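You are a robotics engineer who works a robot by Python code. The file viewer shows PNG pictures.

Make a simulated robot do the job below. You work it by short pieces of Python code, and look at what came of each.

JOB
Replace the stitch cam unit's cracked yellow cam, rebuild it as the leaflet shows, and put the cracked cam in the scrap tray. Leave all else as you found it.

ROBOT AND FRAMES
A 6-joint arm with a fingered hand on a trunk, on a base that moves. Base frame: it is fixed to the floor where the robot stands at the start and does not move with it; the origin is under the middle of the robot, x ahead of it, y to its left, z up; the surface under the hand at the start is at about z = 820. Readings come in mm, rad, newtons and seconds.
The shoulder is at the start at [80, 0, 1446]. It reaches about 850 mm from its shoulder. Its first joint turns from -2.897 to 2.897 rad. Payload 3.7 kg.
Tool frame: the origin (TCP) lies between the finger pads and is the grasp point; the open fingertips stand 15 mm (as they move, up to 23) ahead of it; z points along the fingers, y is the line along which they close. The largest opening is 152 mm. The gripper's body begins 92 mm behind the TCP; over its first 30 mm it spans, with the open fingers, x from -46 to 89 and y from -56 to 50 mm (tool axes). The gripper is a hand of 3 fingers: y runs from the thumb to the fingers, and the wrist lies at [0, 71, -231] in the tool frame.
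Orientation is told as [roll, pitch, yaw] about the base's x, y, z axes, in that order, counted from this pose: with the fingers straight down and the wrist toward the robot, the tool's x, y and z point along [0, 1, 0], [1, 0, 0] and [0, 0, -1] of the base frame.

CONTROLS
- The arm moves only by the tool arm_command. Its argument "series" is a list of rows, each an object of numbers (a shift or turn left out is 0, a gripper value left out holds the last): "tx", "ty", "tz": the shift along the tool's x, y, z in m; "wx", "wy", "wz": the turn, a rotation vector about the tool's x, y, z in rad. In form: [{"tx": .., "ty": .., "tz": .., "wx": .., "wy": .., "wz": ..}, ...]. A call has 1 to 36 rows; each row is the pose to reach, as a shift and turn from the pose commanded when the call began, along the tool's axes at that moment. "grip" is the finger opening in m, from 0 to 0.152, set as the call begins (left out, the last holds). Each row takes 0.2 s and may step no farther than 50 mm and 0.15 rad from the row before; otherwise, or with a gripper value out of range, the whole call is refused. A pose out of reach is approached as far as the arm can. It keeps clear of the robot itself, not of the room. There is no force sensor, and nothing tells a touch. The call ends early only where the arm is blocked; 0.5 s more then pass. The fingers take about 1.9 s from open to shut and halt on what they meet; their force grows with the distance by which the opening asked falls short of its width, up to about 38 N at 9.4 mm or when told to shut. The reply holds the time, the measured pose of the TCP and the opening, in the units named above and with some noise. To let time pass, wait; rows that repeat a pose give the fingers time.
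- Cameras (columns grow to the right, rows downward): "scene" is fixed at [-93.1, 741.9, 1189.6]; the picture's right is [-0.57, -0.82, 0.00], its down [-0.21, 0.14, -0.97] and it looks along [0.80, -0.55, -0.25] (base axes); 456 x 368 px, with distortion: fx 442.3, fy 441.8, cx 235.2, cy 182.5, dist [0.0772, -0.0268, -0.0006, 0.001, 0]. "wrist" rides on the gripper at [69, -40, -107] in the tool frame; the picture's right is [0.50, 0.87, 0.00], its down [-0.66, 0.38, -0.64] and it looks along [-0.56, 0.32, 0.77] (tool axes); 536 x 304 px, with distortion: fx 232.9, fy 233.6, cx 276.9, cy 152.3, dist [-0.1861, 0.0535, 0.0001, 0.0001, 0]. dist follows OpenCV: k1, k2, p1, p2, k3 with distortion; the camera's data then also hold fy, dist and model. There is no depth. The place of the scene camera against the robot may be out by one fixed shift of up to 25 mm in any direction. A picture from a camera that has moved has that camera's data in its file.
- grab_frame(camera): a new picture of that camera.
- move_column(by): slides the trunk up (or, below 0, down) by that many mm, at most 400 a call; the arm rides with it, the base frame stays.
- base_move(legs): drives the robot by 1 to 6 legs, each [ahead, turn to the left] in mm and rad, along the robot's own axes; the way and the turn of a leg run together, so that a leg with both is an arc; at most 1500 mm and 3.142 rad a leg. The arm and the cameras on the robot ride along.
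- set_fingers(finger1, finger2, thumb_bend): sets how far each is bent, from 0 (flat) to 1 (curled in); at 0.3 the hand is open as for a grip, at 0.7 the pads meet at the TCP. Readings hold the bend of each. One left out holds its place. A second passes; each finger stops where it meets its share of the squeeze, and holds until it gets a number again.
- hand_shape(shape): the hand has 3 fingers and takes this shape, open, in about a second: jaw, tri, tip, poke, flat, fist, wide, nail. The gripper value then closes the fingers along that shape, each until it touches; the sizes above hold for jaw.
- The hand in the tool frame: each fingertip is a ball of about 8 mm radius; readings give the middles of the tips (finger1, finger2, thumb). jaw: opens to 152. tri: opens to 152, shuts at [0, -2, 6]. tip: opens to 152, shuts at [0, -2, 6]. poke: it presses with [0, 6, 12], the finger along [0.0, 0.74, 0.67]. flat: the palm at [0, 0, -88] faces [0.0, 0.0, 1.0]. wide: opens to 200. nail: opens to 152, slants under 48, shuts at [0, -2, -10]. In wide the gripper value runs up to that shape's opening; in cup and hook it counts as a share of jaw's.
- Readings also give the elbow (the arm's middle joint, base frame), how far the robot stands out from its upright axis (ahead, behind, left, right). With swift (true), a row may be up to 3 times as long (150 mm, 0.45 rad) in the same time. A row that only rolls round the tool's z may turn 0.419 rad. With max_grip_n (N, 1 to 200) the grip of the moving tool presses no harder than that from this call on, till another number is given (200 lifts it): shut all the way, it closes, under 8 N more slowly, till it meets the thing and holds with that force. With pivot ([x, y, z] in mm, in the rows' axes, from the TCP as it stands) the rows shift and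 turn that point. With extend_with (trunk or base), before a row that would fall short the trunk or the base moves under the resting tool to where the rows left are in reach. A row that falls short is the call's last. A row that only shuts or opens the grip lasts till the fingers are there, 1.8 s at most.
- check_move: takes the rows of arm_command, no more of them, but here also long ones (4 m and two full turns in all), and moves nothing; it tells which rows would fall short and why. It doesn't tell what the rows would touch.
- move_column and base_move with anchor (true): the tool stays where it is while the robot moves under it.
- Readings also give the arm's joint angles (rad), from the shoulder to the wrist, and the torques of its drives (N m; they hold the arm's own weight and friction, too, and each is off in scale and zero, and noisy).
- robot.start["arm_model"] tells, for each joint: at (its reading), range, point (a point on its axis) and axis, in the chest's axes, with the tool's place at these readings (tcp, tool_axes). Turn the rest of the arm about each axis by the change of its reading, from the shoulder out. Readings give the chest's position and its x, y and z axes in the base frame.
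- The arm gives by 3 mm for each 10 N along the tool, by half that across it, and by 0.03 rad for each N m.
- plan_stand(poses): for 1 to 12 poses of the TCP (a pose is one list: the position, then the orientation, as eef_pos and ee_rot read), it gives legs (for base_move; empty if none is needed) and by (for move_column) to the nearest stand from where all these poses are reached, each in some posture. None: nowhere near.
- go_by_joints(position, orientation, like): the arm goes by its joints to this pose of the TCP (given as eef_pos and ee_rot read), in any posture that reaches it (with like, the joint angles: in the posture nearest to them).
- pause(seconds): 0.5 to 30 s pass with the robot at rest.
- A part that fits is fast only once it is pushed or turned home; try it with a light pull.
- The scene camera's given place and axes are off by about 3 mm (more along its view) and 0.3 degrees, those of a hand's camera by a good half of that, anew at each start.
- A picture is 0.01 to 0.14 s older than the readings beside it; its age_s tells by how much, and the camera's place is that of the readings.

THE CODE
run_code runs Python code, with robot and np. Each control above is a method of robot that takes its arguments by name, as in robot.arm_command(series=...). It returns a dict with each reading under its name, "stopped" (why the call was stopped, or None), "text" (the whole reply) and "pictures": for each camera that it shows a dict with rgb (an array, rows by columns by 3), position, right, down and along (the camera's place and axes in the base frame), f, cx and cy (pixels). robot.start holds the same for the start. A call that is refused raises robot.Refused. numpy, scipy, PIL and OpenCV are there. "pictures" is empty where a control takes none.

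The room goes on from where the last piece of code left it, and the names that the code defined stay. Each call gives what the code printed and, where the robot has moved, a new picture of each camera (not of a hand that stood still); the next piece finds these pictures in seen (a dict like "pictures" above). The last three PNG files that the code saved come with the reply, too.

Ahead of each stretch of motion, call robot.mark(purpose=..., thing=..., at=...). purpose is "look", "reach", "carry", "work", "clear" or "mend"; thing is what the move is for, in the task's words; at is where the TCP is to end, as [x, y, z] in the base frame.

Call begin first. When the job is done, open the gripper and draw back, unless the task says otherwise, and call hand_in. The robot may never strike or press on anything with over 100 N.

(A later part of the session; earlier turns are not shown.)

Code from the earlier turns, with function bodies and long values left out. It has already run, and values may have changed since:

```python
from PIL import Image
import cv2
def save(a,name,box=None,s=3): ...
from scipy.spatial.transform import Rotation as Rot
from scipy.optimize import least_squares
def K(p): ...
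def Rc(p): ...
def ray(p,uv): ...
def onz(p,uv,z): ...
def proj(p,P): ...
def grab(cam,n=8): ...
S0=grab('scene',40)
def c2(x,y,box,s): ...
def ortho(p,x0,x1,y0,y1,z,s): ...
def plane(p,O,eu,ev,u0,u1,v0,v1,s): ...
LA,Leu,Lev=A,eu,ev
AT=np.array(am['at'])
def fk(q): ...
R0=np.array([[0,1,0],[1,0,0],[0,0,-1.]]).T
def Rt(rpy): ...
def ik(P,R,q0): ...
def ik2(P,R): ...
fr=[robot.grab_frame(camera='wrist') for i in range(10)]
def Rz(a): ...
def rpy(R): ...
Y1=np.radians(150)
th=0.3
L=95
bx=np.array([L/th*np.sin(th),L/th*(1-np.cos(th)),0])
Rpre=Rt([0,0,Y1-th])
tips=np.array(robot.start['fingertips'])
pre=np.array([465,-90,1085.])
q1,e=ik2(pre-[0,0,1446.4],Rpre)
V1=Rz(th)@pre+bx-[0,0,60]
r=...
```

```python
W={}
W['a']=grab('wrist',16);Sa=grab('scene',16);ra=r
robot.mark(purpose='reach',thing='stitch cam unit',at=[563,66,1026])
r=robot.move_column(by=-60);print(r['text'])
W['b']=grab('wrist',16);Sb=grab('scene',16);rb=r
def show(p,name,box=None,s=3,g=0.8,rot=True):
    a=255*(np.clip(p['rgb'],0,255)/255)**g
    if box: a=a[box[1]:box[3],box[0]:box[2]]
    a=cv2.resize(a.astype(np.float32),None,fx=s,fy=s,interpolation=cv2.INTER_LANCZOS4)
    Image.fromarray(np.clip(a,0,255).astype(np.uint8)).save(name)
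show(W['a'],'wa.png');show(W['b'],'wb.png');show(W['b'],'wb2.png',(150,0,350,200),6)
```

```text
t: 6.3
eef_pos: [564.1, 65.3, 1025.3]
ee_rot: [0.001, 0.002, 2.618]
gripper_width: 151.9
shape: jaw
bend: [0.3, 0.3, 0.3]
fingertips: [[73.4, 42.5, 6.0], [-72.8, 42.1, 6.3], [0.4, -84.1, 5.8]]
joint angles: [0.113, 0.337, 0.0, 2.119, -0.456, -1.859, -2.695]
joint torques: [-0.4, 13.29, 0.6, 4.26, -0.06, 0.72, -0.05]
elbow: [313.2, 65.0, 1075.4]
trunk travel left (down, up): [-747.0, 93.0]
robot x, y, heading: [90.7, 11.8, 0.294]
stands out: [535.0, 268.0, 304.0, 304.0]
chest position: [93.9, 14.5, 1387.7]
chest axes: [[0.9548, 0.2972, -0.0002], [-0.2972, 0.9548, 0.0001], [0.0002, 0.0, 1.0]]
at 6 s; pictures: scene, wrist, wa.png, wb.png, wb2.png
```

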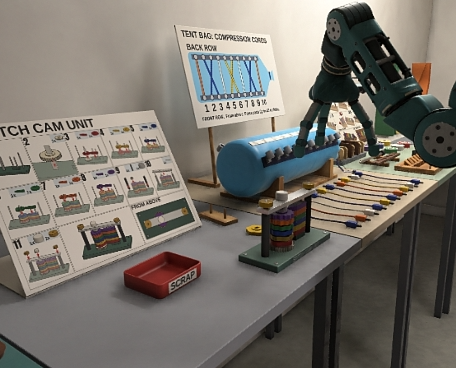

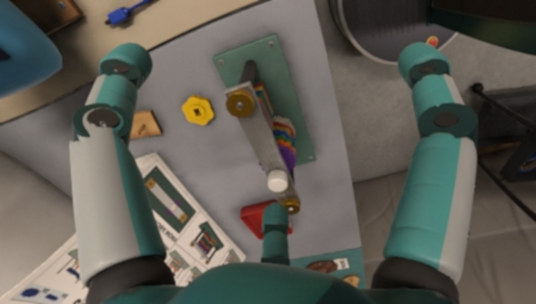

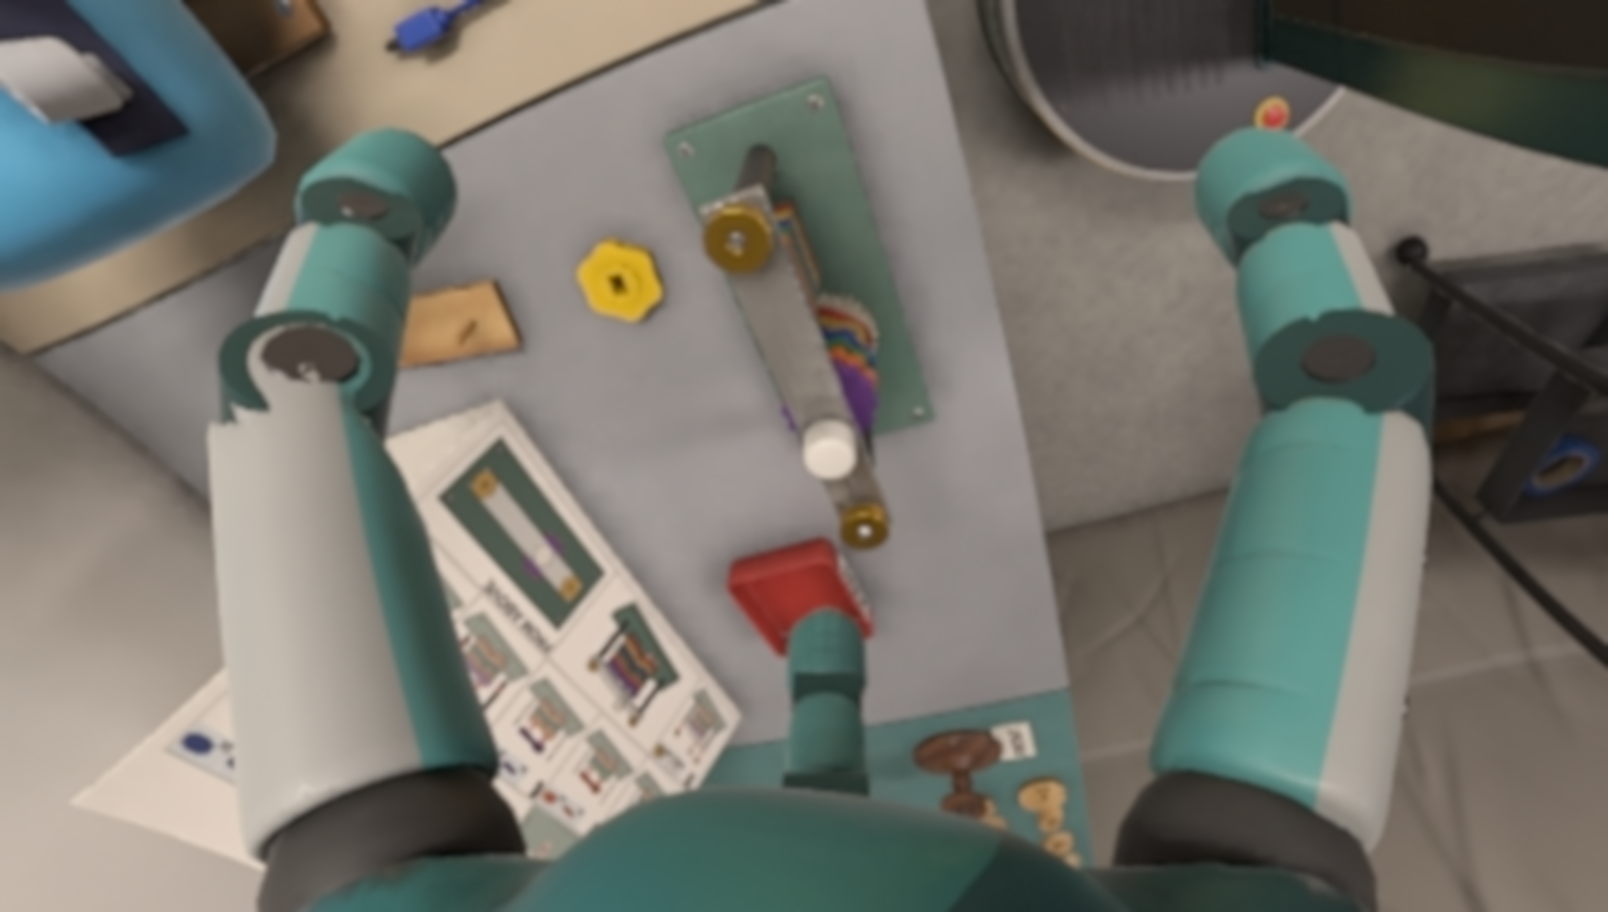

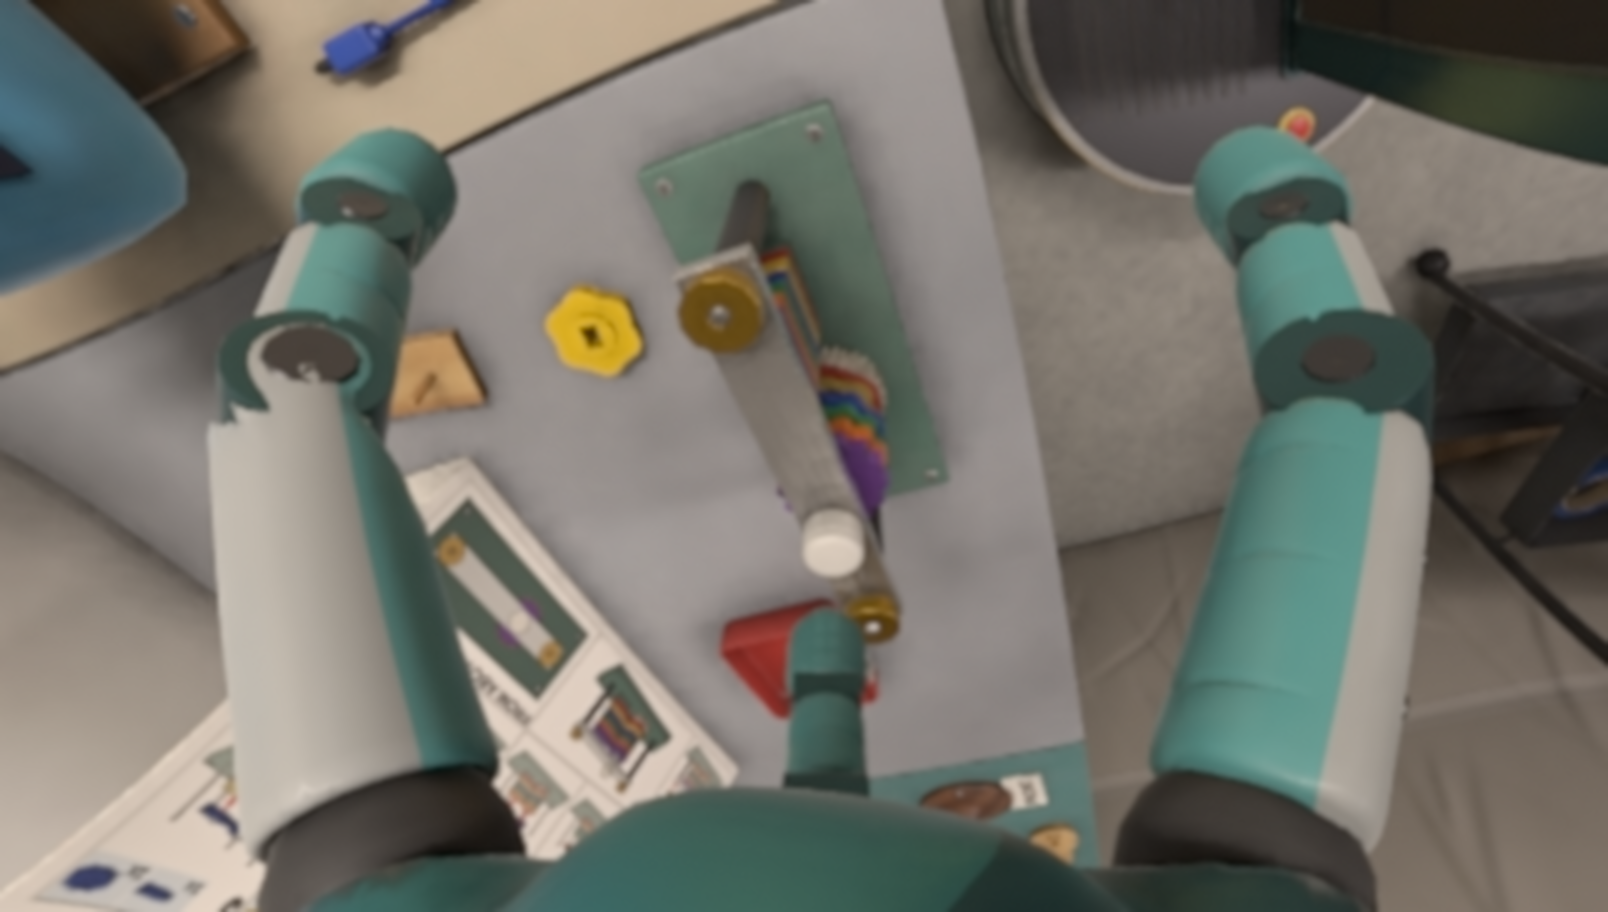

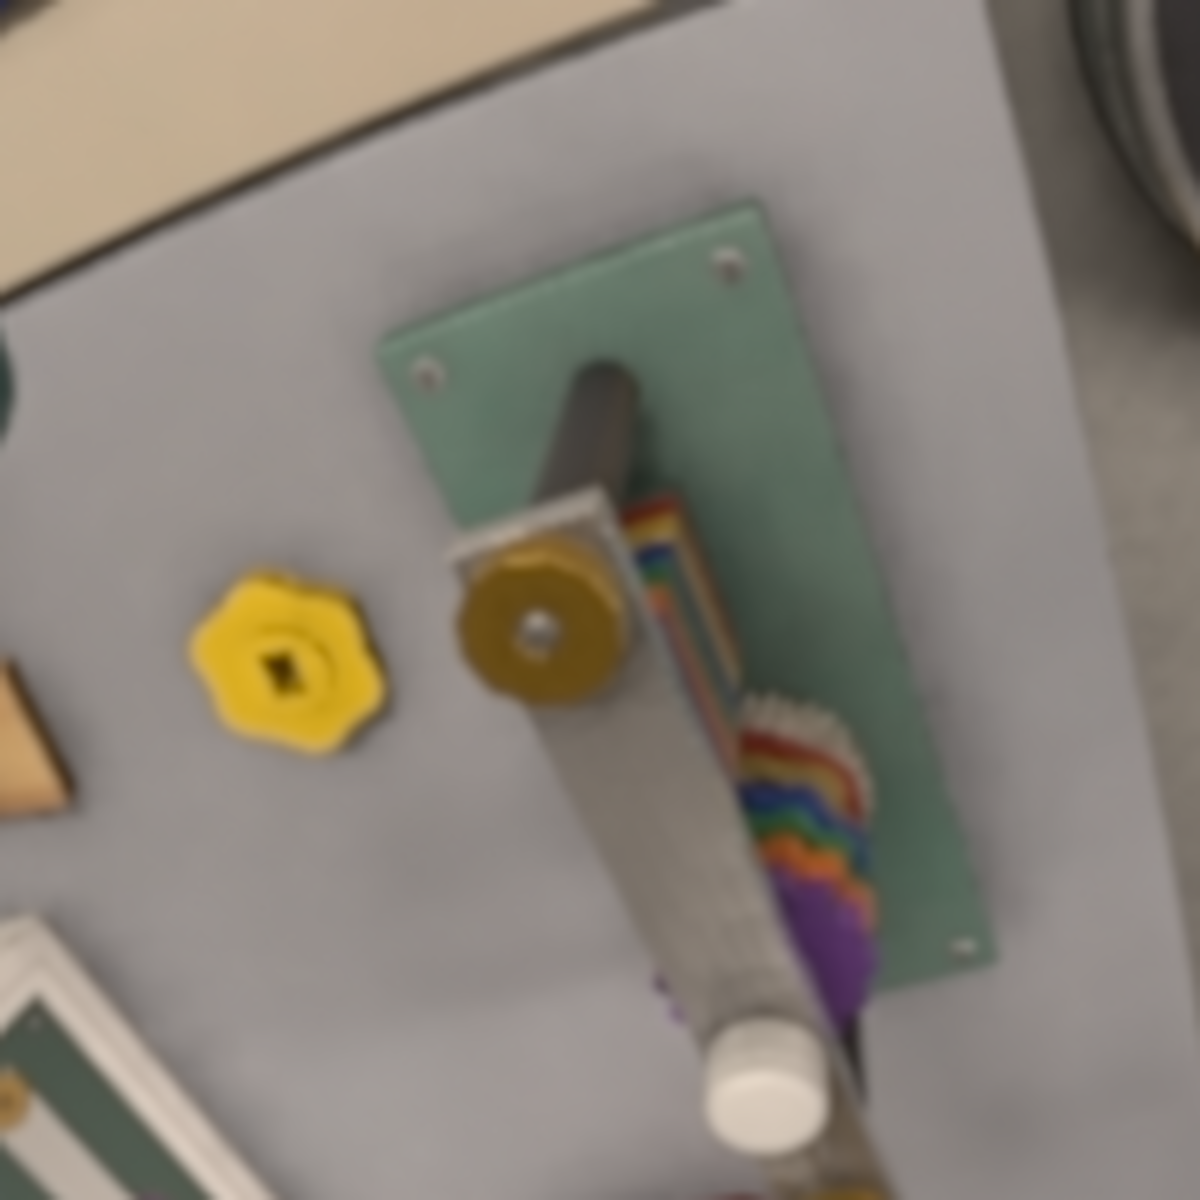

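```python
S0b=dict(S0);S0b['rgb']=(S0['rgb']*40+Sa['rgb']*16+Sb['rgb']*16)/72
save(plane(S0b,LA,Leu,Lev,0,260,0,110,6)*1.25,'l1.png',None,1)
save(plane(S0b,LA,Leu,Lev,170,425,95,285,5.5)*1.25,'l2.png',None,1)
save(plane(S0b,LA,Leu,Lev,0,255,95,285,5.5)*1.25,'l3.png',None,1)
def tri(obs):
    A=np.zeros((3,3));b=np.zeros(3)
    for p,uv in obs:
        d=ray(p,uv)[0];M=np.eye(3)-np.outer(d,d);A+=M;b+=M@p['position']
    P=np.linalg.solve(A,b)
    return P,[np.round(proj(p,P)[0]-uv,1) for p,uv in obs]
o=(0,0);ob=(150,0);os_=(230,180)
F={'nutR':[(W['a'],c2(736,241,o,3)),(W['b'],c2(538,630,ob,6)),(S0,c2(938,40,os_,12))],
'nutL':[(W['a'],c2(864,531,o,3)),(W['b'],c2(872,627,o,3)),(S0,c2(432,248,os_,12))],
'cap':[(W['a'],c2(829,457,o,3)),(W['b'],c2(765,1108,ob,6)),(S0,c2(622,147,os_,12))],
'scrFR':[(W['a'],c2(815,101,o,3)),(W['b'],c2(727,265,ob,6)),(S0,c2(1138,625,os_,12))],
'scrFL':[(W['a'],c2(919,411,o,3)),(W['b'],c2(963,945,ob,6)),(S0,c2(553,997,os_,12))],
'spare':[(W['a'],c2(618,285,o,3)),(W['b'],c2(282,673,ob,6)),(S0,c2(322,570,os_,12))]}
for k,v in F.items(): print(k,tri(v),tri(v[:2]))
```

```text
nutR (array([595.18,  82.78, 949.12]), [array([ 2.1, -2.1]), array([ 2.1, -2.2]), array([-2.5, -1.2])]) (array([598.04,  86.71, 945.68]), [array([0.1, 0. ]), array([-0.2, -0. ])])
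nutL (array([545.34, 235.97, 947.3 ]), [array([ 0.8, -1.1]), array([ 0.8, -0.8]), array([-1.4, -1.1])]) (array([546.23, 240.04, 945.61]), [array([ 0.1, -0. ]), array([-0.1,  0. ])])
cap (array([562.4 , 183.21, 952.02]), [array([ 1.1, -1.6]), array([ 1.2, -1. ]), array([-1.8, -1.2])]) (array([563.81, 189.38, 947.9 ]), [array([ 0.1, -0. ]), array([-0.1,  0. ])])
scrFR (array([567.82,  56.79, 838.24]), [array([ 1.9, -1.6]), array([ 3.1, -3. ]), array([-3.9, -1. ])]) (array([570.24,  51.55, 873.56]), [array([-0.3, -0. ]), array([0.4, 0. ])])
scrFL (array([505.84, 243.4 , 835.28]), [array([ 0.9, -1. ]), array([ 1.2, -1. ]), array([-2.6, -1.2])]) (array([507.35, 246.93, 833.83]), [array([-0.1,  0. ]), array([ 0.1, -0. ])])
spare (array([681.51, 154.79, 835.42]), [array([ 1. , -1.2]), array([ 1.1, -1.2]), array([-1.8, -1.2])]) (array([684.25, 157.7 , 833.75]), [array([0., 0.]), array([-0., -0.])])
at 6 s; pictures: l1.png, l2.png, l3.png
```

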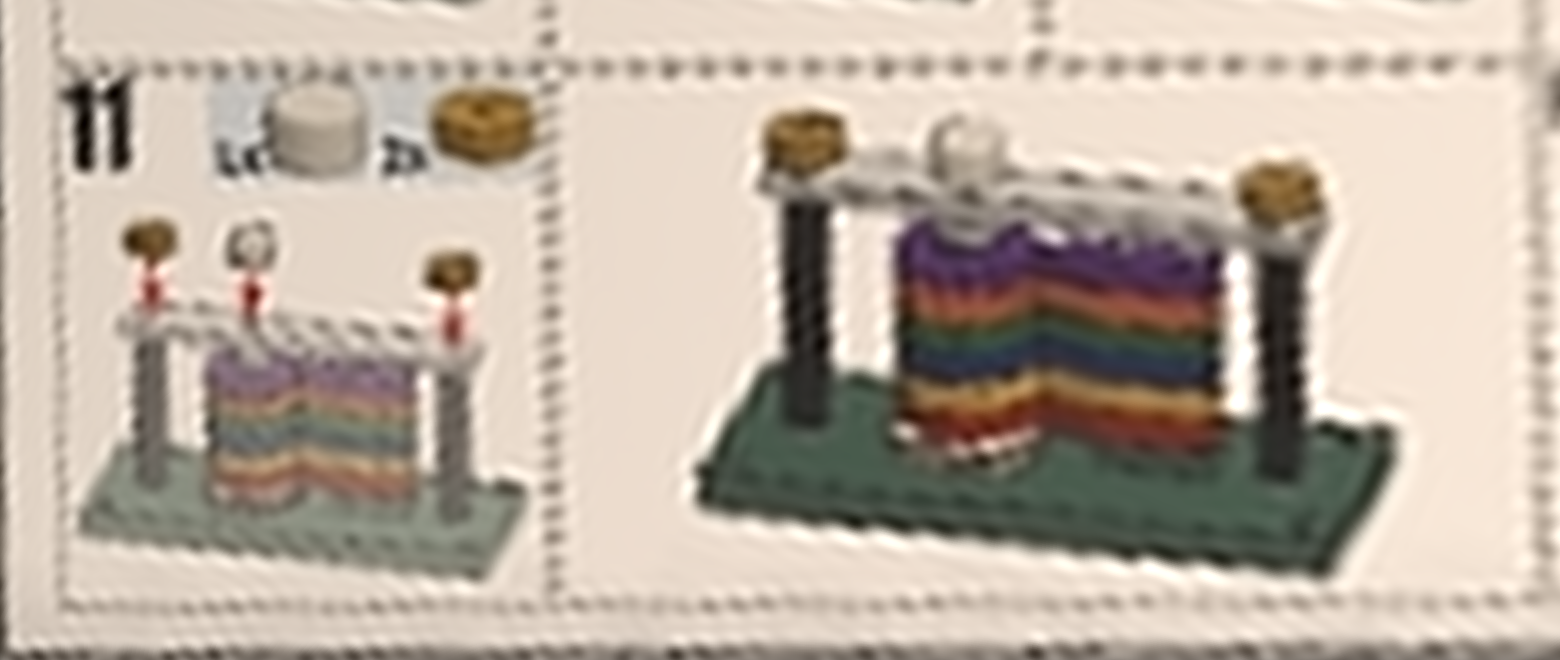

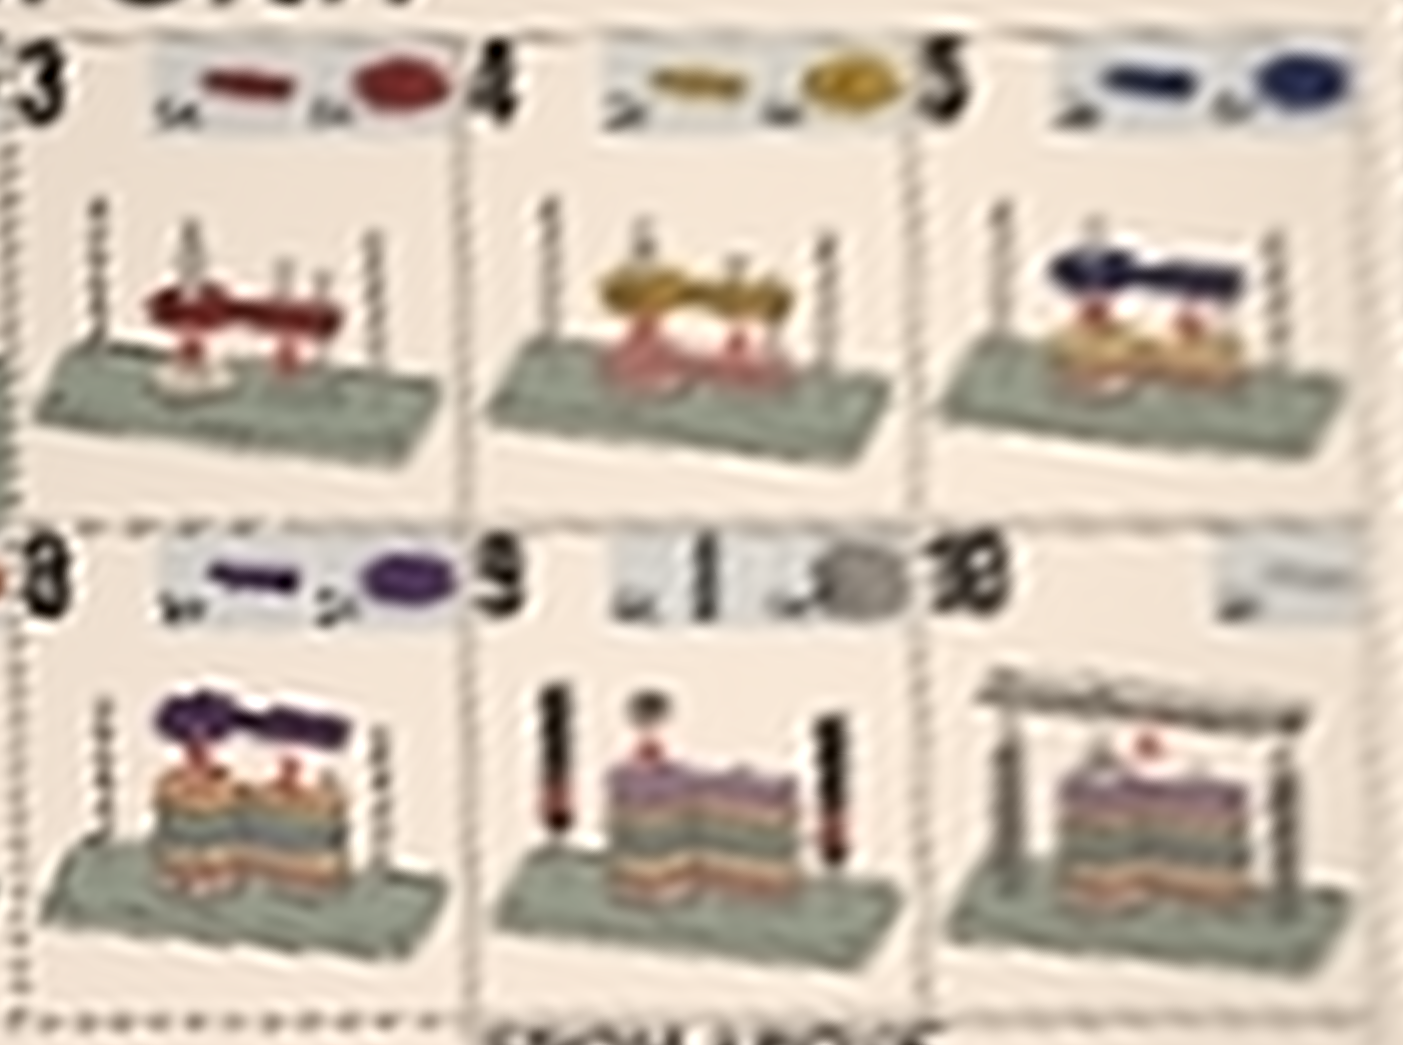

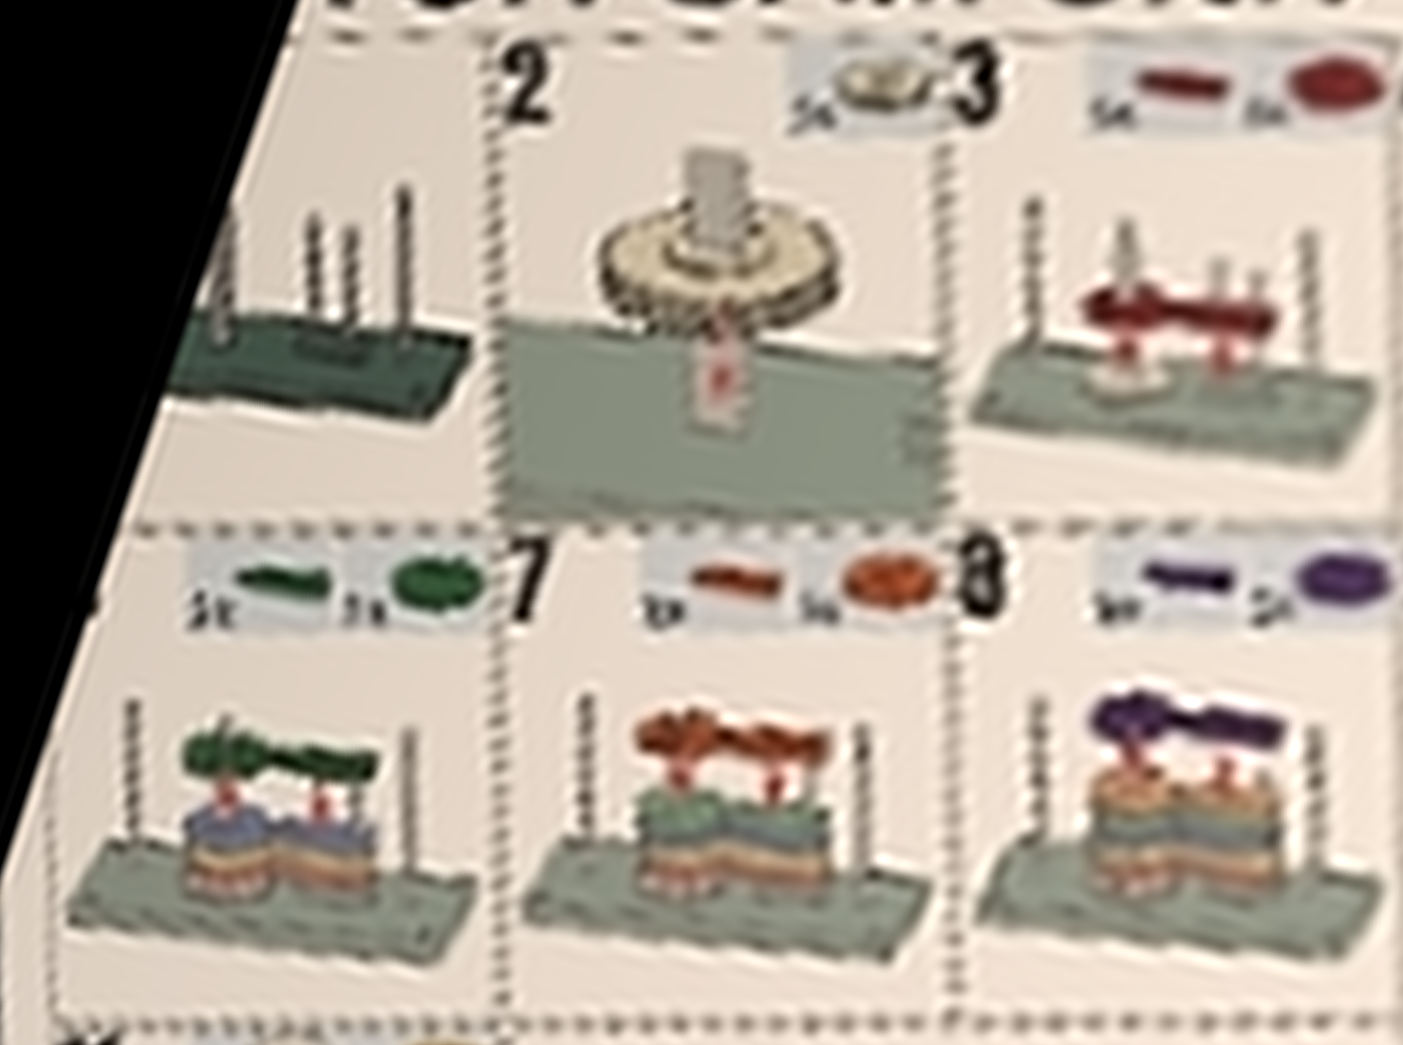

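```python
def pose(r): return np.array(r['eef_pos'],float),Rt(r['ee_rot'])
for r_,p in[(robot.start,robot.start['pictures']['wrist']),(ra,W['a']),(rb,W['b'])]:
    P,R=pose(r_);print(p['position'],R.T@(p['position']-P),(Rc(p)@R*100).ravel())
print(seen['wrist']['position'])
# overlay fingertips
def overlay(p,pts,name,box,s,circ=None,g=0.8,lines=None):
    a=255*(np.clip(p['rgb'],0,255)/255)**g
    a=a[box[1]:box[3],box[0]:box[2]]
    a=np.clip(cv2.resize(a.astype(np.float32),None,fx=s,fy=s,interpolation=cv2.INTER_LANCZOS4),0,255).astype(np.uint8).copy()
    def px(P): return (proj(p,P)-box[:2]+.5)*s-.5
    if pts is not None and len(pts):
        for q in px(pts): cv2.drawMarker(a,(int(round(q[0])),int(round(q[1]))),(255,0,0),cv2.MARKER_CROSS,10,1)
    for L in (lines or []):
        cv2.polylines(a,[np.round(px(L)*16).astype(np.int32)],False,(0,255,255),1,cv2.LINE_AA,4)
    if name: Image.fromarray(a).save(name)
    return a
def ball(p,C,rad):
    d=C-p['position'];d/=np.linalg.norm(d);a=np.cross(d,[0,0,1]);a/=np.linalg.norm(a);b=np.cross(d,a)
    t=np.linspace(0,2*np.pi,40)[:,None];return C+rad*(np.cos(t)*a+np.sin(t)*b)
def ring(C,rad,n=48):
    t=np.linspace(0,2*np.pi,n+1);return np.array(C,float)+rad*np.c_[np.cos(t),np.sin(t),0*t]
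def tipsw(r):
    P,R=pose(r);return P+np.array(r['fingertips'])@R.T
T=tipsw(rb);overlay(W['b'],T,'t1.png',(60,20,500,260),3,lines=[ball(W['b'],c,8) for c in T])
overlay(Sb,T,'t2.png',(280,100,360,180),12,lines=[ball(Sb,c,8) for c in T])
T=tipsw(robot.start);overlay(S0,T,'t3.png',(340,140,440,215),12,lines=[ball(S0,c,8) for c in T])
```

```text
[ 487.8  -27.3 1028.3] [  69.94  -39.53 -105.03] [ 49.85  86.69  -0.12 -66.33  38.05 -64.44 -55.82  32.2   76.47]
[ 562.3  -15.3 1192.2] [  70.48  -40.33 -105.92] [ 49.92  86.65  -0.11 -66.33  38.13 -64.4  -55.76  32.22  76.51]
[ 563.8  -13.5 1131.9] [  68.5   -39.35 -106.45] [ 50.03  86.59  -0.01 -66.25  38.27 -64.39 -55.75  32.22  76.51]
[ 563.8  -13.5 1131.9]
at 6 s; pictures: t1.png, t2.png, t3.png
```

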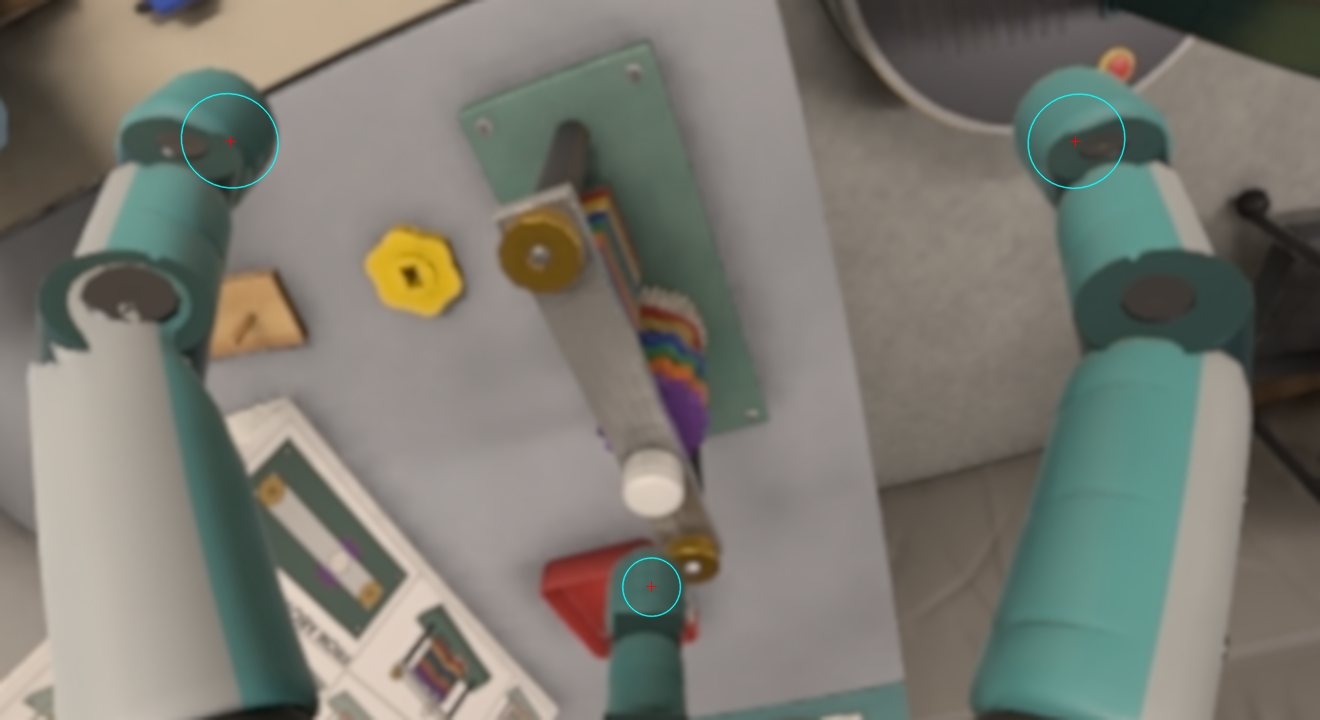

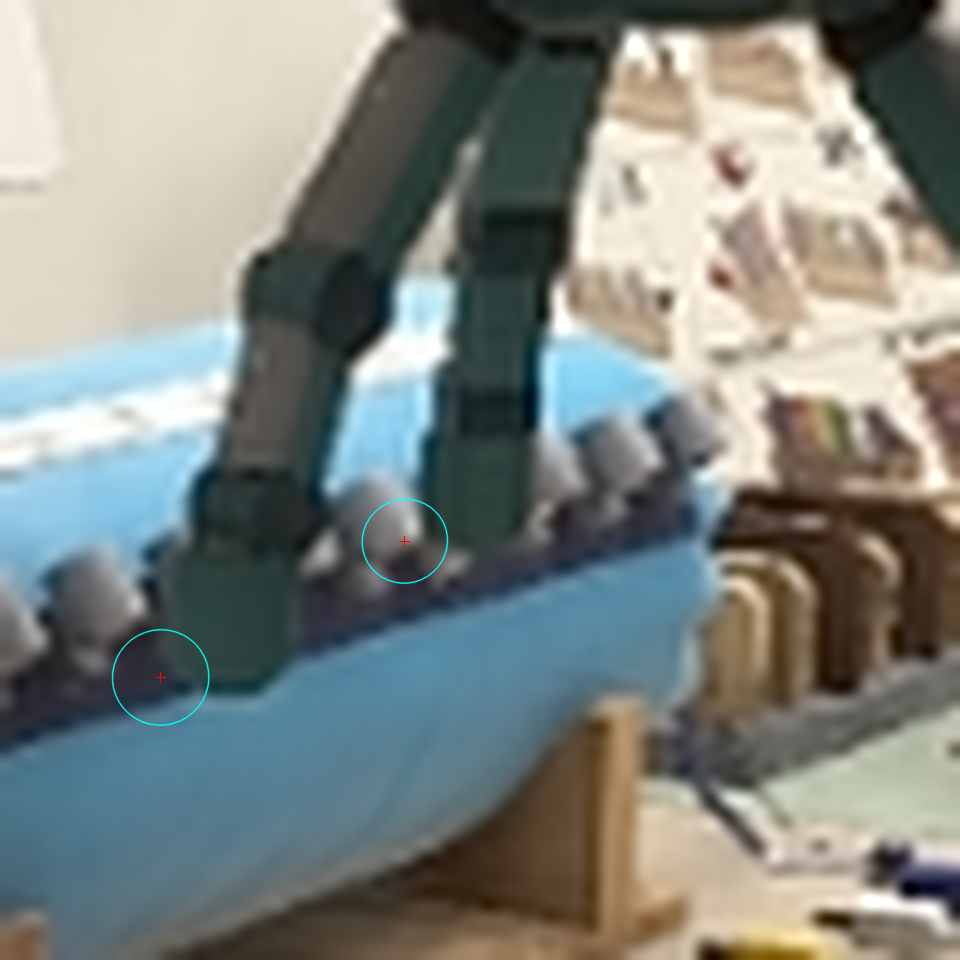

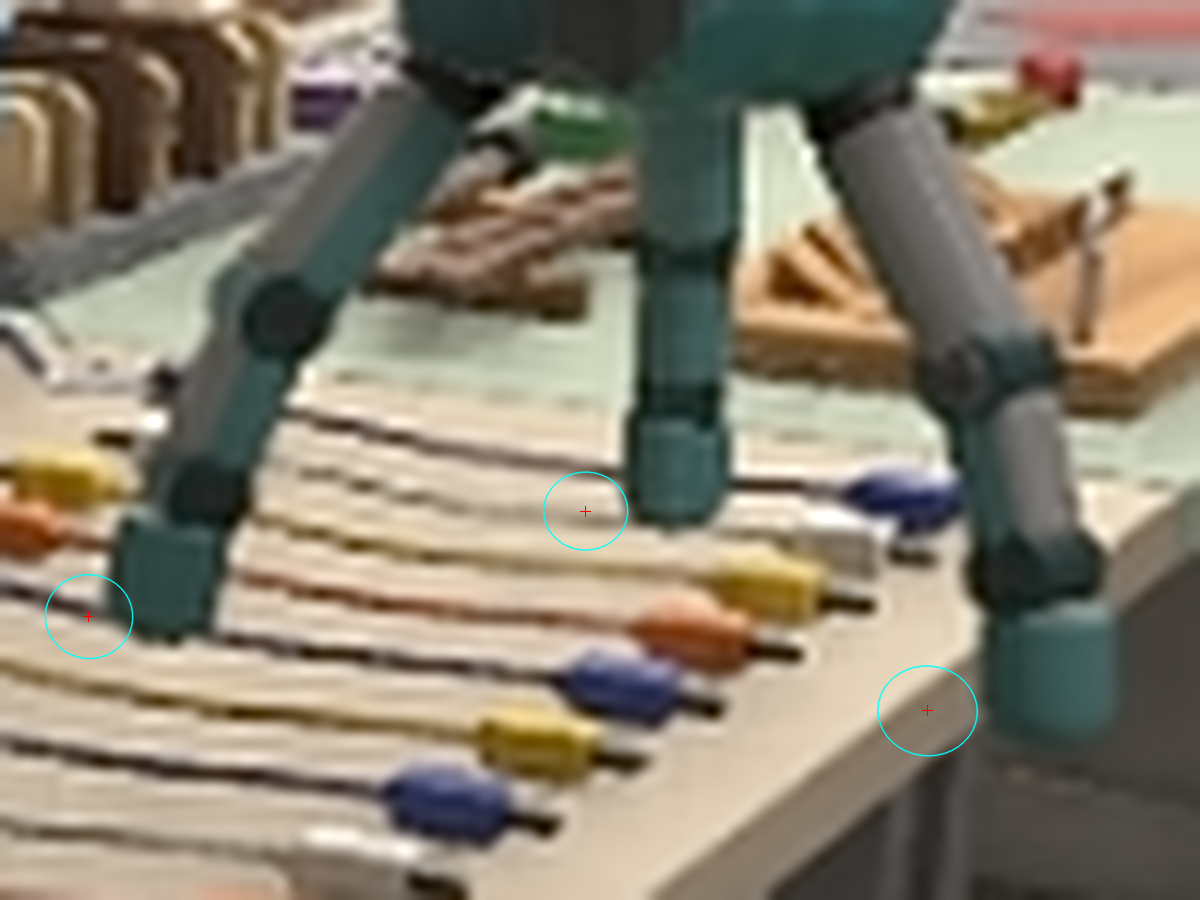

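```python
def blob(p,uv,rad,fn,it=4):
    # weighted centroid of fn(rgb) in a disc
    im=fn(p['rgb']);H,Wd=im.shape;yy,xx=np.mgrid[:H,:Wd];u,v=uv
    for i in range(it):
        d=np.hypot(xx-u,yy-v);m=d<=rad;bg=np.median(im[(d>rad)&(d<rad+1.5)])
        w=np.clip(im-bg,0,None)*m;w=np.clip(w-0.25*w.max(),0,None)
        u,v=(w*xx).sum()/w.sum(),(w*yy).sum()/w.sum()
    return np.array([u,v])
OBS={'nutR':{'a':c2(736,241,o,3),'b':c2(538,630,ob,6),'S':c2(938,40,os_,12)},
'nutL':{'a':c2(864,530,o,3),'b':c2(872,626,o,3),'S':c2(432,250,os_,12)},
'cap':{'a':c2(829,457,o,3),'b':c2(765,1108,ob,6),'S':c2(622,147,os_,12)},
'sFR':{'a':c2(815,101,o,3),'b':c2(727,265,ob,6),'S':c2(1135,627,os_,12)},
'sBR':{'a':c2(686,149,o,3),'b':c2(427,374,ob,6)},
'sFL':{'a':c2(919,411,o,3),'b':c2(963,945,ob,6),'S':c2(553,997,os_,12)},
'cFR':{'a':c2(828,77,o,3),'b':c2(760,198,ob,6),'S':c2(1203,640,os_,12)},
'cBR':{'a':c2(665,136,o,3),'b':c2(376,342,ob,6)},
'cFL':{'a':c2(934,417,o,3),'b':c2(997,960,ob,6),'S':c2(577,1045,os_,12)},
'spare':{'a':c2(618,285,o,3),'b':c2(282,673,ob,6),'S':c2(322,570,os_,12)},
'leafR':{'a':c2(501,399,o,3),'b':c2(468,458,o,3),'S':c2(605,680,o,3)},
'leafL':{'a':c2(744,716,o,3),'b':c2(739,772,o,3),'S':c2(78,892,o,3)},
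'leafTR':{'a':c2(68,800,o,3),'S':c2(461,329,o,3)},
'rackFL':{'a':c2(521,347,o,3),'b':c2(486,401,o,3),'S':c2(275,428,(190,170),8)},
'rackFR':{'a':c2(496,281,o,3),'b':c2(454,330,o,3),'S':c2(383,398,(190,170),8)},
}
def shifted(p,d):
    q=dict(p);q['position']=np.array(p['position'])+d[:3]
    M=Rc(p)@Rot.from_rotvec(d[3:6]).as_matrix().T;q['right'],q['down'],q['along']=M;return q
# fingertip pad ends seen by the scene camera (pad axis 2.5 mm outside the ball, end 14 mm ahead)
def padend(r):
    P,R=pose(r);t=np.array(r['fingertips']);t[:,:2]*=(1+2.5/np.hypot(t[:,0],t[:,1]))[:,None];t[:,2]=14;return P+t@R.T
TO=[(padend(robot.start)[0],c2(165,636,(340,140),12)),(padend(robot.start)[1],c2(677,522,(340,140),12)),(padend(robot.start)[2],c2(1052,738,(340,140),12)),
    (padend(rb)[1],c2(230,692,(280,100),12)),(padend(rb)[2],c2(476,548,(280,100),12))]
names=list(OBS);cams={'a':W['a'],'b':W['b'],'S':S0}
X0=np.array([tri([(cams[c],uv) for c,uv in OBS[n].items()])[0] for n in names])
def res(x):
    C={k:shifted(cams[k],x[6*i:6*i+6]) for i,k in enumerate(cams)};X=x[18:].reshape(-1,3);e=[]
    for n,P in zip(names,X):
        for c,uv in OBS[n].items(): e+=list((proj(C[c],P)[0]-uv)/0.4)
    for P,uv in TO: e+=list((proj(C['S'],P)[0]-uv)/0.7)
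    e+=list((x[0:3]+x[6:9])/2/1.5)+list((x[3:6]+x[9:12])/2/0.003)+list((x[3:6]-x[9:12])/0.001)+list((C['a']['position']-C['b']['position']-[0,0,60])/0.5)
    e+=list(x[12:15]/15)+list(x[15:18]/0.004)
    G=dict(zip(names,X))
    e+=[(G[a][2]-G[b][2])/.3 for a,b in[('nutR','nutL'),('sFR','sFL'),('sFR','sBR'),('cFR','cFL'),('cFR','cBR'),('leafR','leafL'),('rackFL','rackFR')]]
    return np.array(e)
s=least_squares(res,np.r_[np.zeros(18),X0.ravel()],loss='soft_l1')
print(s.cost,s.x[:18].reshape(3,6)*[1,1,1,1e3,1e3,1e3])
G=dict(zip(names,s.x[18:].reshape(-1,3)))
for n in names:print(n,G[n])
dS=s.x[12:18];SC=shifted(S0,dS)
d=G['nutL']-G['nutR'];print(np.linalg.norm(d),np.degrees(np.arctan2(d[1],d[0])))
d=G['sFL']-G['sFR'];print(np.linalg.norm(d),np.degrees(np.arctan2(d[1],d[0])),np.linalg.norm(G['sFR']-G['sBR']),np.linalg.norm(G['cFR']-G['cBR']),np.linalg.norm(G['cFR']-G['cFL']))
```

```text
19.029958526222664 [[  1.54   1.77   0.73  -3.38  -0.79  -0.58]
 [  0.99   0.52   0.89  -3.33  -0.83  -1.14]
 [ 22.47  -4.73 -10.61  -0.42  -0.07   1.51]]
nutR [600.26  89.27 941.52]
nutL [547.67 244.69 941.53]
cap [565.4  191.95 945.84]
sFR [572.89  61.17 832.41]
sBR [638.79  83.58 832.42]
sFL [509.02 248.51 832.36]
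cFR [566.3   49.21 830.21]
cBR [649.6   76.85 830.21]
cFL [498.05 254.74 830.26]
spare [687.5  159.87 829.5 ]
leafR [788.03 245.71 821.46]
leafL [657.03 645.32 821.54]
leafTR [ 928.74  290.69 1082.26]
rackFL [759.77 201.61 825.45]
rackFR [764.3  156.61 825.36]
164.077007947773 108.69440595126551
197.9280326148048 108.82311216908613 69.61105299709767 87.7697504462604 216.57008158068817
at 6 s; pictures: none, as the robot has not moved
```

```python
from scipy.spatial.transform import Slerp
FT='fingertips at the last pose, as now bent (base frame)'
last=rb
def cmd_est(n=24):
    rng=np.random.default_rng(0);tp=np.array(last['fingertips']);A=[];B=[]
    for i in range(n):
        t=rng.uniform(-3,3,3);w=np.array([0,0,rng.uniform(-.02,.02)])
        f=np.array(robot.check_move(series=[dict(tx=t[0]/1e3,ty=t[1]/1e3,tz=t[2]/1e3,wz=w[2])])[FT])
        A+=list(t+tp@Rot.from_rotvec(w).as_matrix().T);B+=list(f)
    A=np.array(A);B=np.array(B);R=Rot.align_vectors(B-B.mean(0),A-A.mean(0))[0].as_matrix()
    return B.mean(0)-R@A.mean(0),R,np.std(B-B.mean(0)-(A-A.mean(0))@R.T)
CP,CR,sd=cmd_est();print(CP,rpy(CR)*1000,sd)
print(cmd_est()[0])
def path(wps,v=40,w=0.12,blend=15):
    """rows along waypoints (P,R[,step]) with rounded corners and eased ends"""
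    Ps=[CP]+[np.array(x[0],float) for x in wps];Rs=[CR]+[x[1] for x in wps];vs=[(x[2] if len(x)>2 else v) for x in wps]
    T=[0]
    for i in range(len(wps)):
        T.append(T[-1]+max(np.linalg.norm(Ps[i+1]-Ps[i])/vs[i],Rot.from_matrix(Rs[i].T@Rs[i+1]).magnitude()/w,1e-3))
    T=np.array(T);Ps=np.array(Ps);sl=Slerp(T,Rot.from_matrix(np.array(Rs)))
    fast=lambda i: np.linalg.norm(Ps[i+1]-Ps[i])/(T[i+1]-T[i])>18
    e0=0.6 if fast(0) else 0;e1=0.8 if fast(len(wps)-1) else 0
    if e0+e1>T[-1]: e0,e1=[x*T[-1]/(e0+e1) for x in(e0,e1)]
    tot=T[-1]+e0+e1;n=int(np.ceil(tot-1e-6));out=[]
    for k in range(1,n+1):
        t=tot*k/n
        if t<2*e0: s=t*t/(4*e0)
        elif t>tot-2*e1 and e1>0: s=T[-1]-(tot-t)**2/(4*e1)
        else: s=t-e0
        s=min(max(s,0),T[-1])
        out.append((np.array([np.interp(s,T,Ps[:,j]) for j in range(3)]),sl(s).as_matrix()))
    return out
def rows(ps):
    out=[]
    for P,R in ps:
        t=CR.T@(P-CP)/1e3;w=Rot.from_matrix(CR.T@R).as_rotvec()
        out.append(dict(tx=t[0],ty=t[1],tz=t[2],wx=w[0],wy=w[1],wz=w[2]))
    return out
LOG=[]
def brief(r):
    t=np.array(r['fingertips'])
    print('t',r['t'],'stop',r['stopped'],'eef',r['eef_pos'],'err',np.array(r['eef_pos'])-CP,'rot',r['ee_rot'],'w',r['gripper_width'],'\n  tips',r['fingertips'],'\n  tq',r['joint torques'],'q',r['joint angles'])
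def go(wps,v=40,w=0.12,quiet=False,**kw):
    global CP,CR,last
    ps=path(wps,v,w) if wps else [(CP,CR)]
    rs=rows(ps);c=robot.check_move(series=rs)
    if c['would fall short'] and not str(c['would fall short']).startswith('no'): raise Exception(c['text'])
    r=robot.arm_command(series=rs,**kw);last=r
    if r['stopped']: print('STOPPED',r['text']);CP,CR,_=cmd_est()
    else: CP,CR=ps[-1]
    LOG.append((CP.copy(),CR.copy(),{k:v for k,v in r.items() if k!='pictures'}))
    if not quiet: brief(r)
    return r
def YR(deg): return Rt([0,0,np.radians(deg)])
PSI=138.8;RW=YR(PSI)
ps=path([(G['nutR']*[1,1,0]+[0,0,975],RW)]);print(len(ps),robot.check_move(series=rows(ps))['text'])
for P in[(600,89,1010),(565,192,1010),(548,245,1010),(565,192,850),(688,160,836),(480,350,836),(430,450,836),(680,280,836),(590,440,880)]:
    print(P,robot.check_move(series=rows([(np.array(P,float),RW)]))['would fall short'])
```

```text
[ 564.24   66.07 1025.17] [  -0.35   -2.43 2620.36] 0.305126351594338
[ 564.24   66.07 1025.17]
4 every row is in reach
fingertips at the last pose, as now bent (base frame): [[520.0, 62.0, 969.0], [617.0, 171.0, 969.0], [663.0, 33.0, 969.0]]
Traceback (most recent call last):
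  File "code12", line 59, in <module>
    print(P,robot.check_move(series=rows([(np.array(P,float),RW)]))['would fall short'])
            ~~~~~~~~~~~~~~~~~~~~~~~~~~~~~~~~~~~~~~~~~~~~~~~~~~~~~~~^^^^^^^^^^^^^^^^^^^^
KeyError: 'would fall short'
at 6 s; pictures: scene, wrist
```

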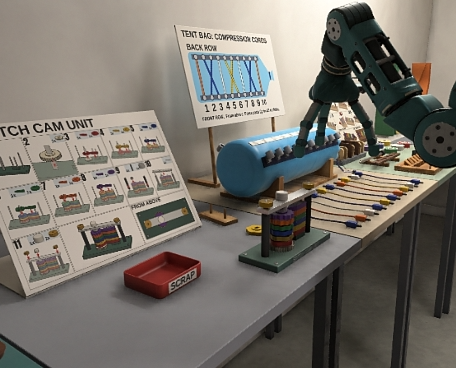

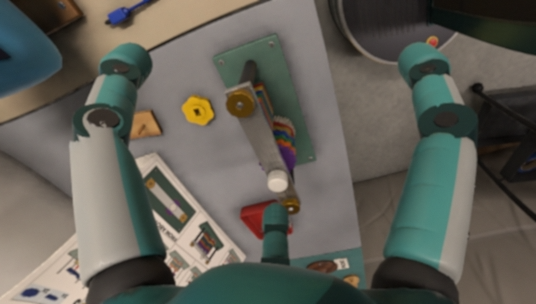

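```python
def go(wps,v=40,w=0.12,quiet=False,**kw):
    global CP,CR,last
    ps=path(wps,v,w) if wps else [(CP,CR)]
    rs=rows(ps);c=robot.check_move(series=rs)
    if c.get('would fall short'): raise Exception(c['text'])
    r=robot.arm_command(series=rs,**kw);last=r
    if r['stopped']: print('STOPPED',r['text']);CP,CR,_=cmd_est()
    else: CP,CR=ps[-1]
    LOG.append((CP.copy(),CR.copy(),{k:v for k,v in r.items() if k!='pictures'}))
    if not quiet: brief(r)
    return r
for P in[(600,89,1000),(565,192,1000),(548,245,1000),(548,245,980),(565,192,850),(688,160,836),(480,350,836),(430,450,836),(680,280,836),(590,440,880),(800,185,920)]:
    print(P,[ (robot.check_move(series=rows([(np.array(P,float),YR(y))])).get('would fall short') or 'ok')[:50] for y in(138.8,150,165,180)])
```

```text
(600, 89, 1000) ['ok', 'ok', 'ok', 'ok']
(565, 192, 1000) ['ok', 'ok', 'ok', 'ok']
(548, 245, 1000) ['ok', 'ok', 'ok', 'ok']
(548, 245, 980) ['ok', 'ok', 'ok', 'ok']
(565, 192, 850) ['ok', 'ok', 'ok', 'ok']
(688, 160, 836) ['ok', 'ok', 'ok', 'ok']
(480, 350, 836) ['ok', 'ok', 'ok', 'ok']
(430, 450, 836) ['ok', 'ok', 'ok', 'ok']
(680, 280, 836) ['row 1 (row 1: the arm is stretched; short by 23.0 ', 'row 1 (row 1: the arm is stretched; short by 11.0 ', 'ok', 'ok']
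(590, 440, 880) ['row 1 (row 1: the arm is stretched; short by 43.0 ', 'row 1 (row 1: the arm is stretched; short by 29.0 ', 'row 1 (row 1: the arm is stretched; short by 11.0 ', 'ok']
(800, 185, 920) ['row 1 (row 1: the arm is stretched; short by 45.0 ', 'row 1 (row 1: the arm is stretched; short by 37.0 ', 'row 1 (row 1: the arm is stretched; short by 27.0 ', 'row 1 (row 1: the arm is stretched; short by 20.0 ']
at 6 s; pictures: scene, wrist
```

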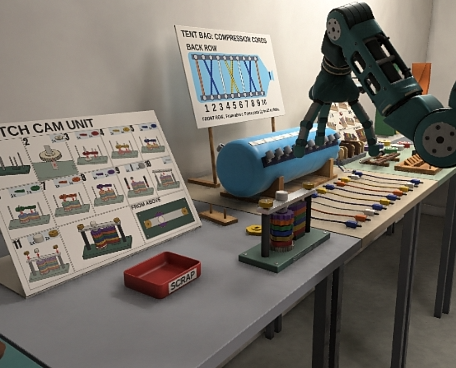

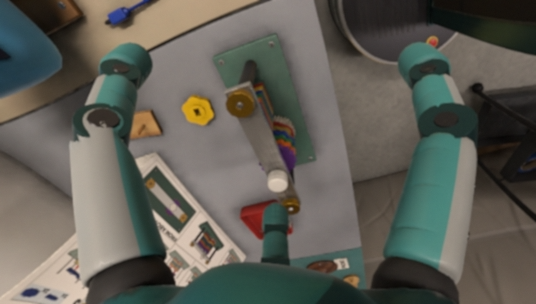

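```python
robot.mark(purpose='reach',thing='right brass nut',at=[600,89,945])
r=go([([600,89,972],RW)],v=22,grip=0.046)
VW={}
def snap(name,n=12):
    p=grab('wrist',n);s_=shifted(grab('scene',n),dS)
    VW[name]=dict(w=p,s=s_,CP=CP.copy(),CR=CR.copy(),r={k:v for k,v in last.items() if k!='pictures'});return p,s_
p,sc=snap('hR')
show(p,'w.png',(120,20,440,280),4);show(sc,'s.png',(230,140,350,280),8)
```

```text
t 7.8 stop None eef [599.4, 88.1, 972.7] err [-0.6 -0.9  0.7] rot [-0.002, 0.0, 2.423] w 82.0 
  tips [[37.9, 21.8, 7.0], [-38.2, 22.2, 6.8], [0.6, -52.5, 7.5]] 
  tq [0.14, 14.73, 0.87, 5.14, -0.19, 0.65, -0.07] q [0.049, 0.363, 0.0, 1.82, -0.567, -1.716, -2.389]
at 8 s; pictures: scene, wrist, w.png, s.png
```

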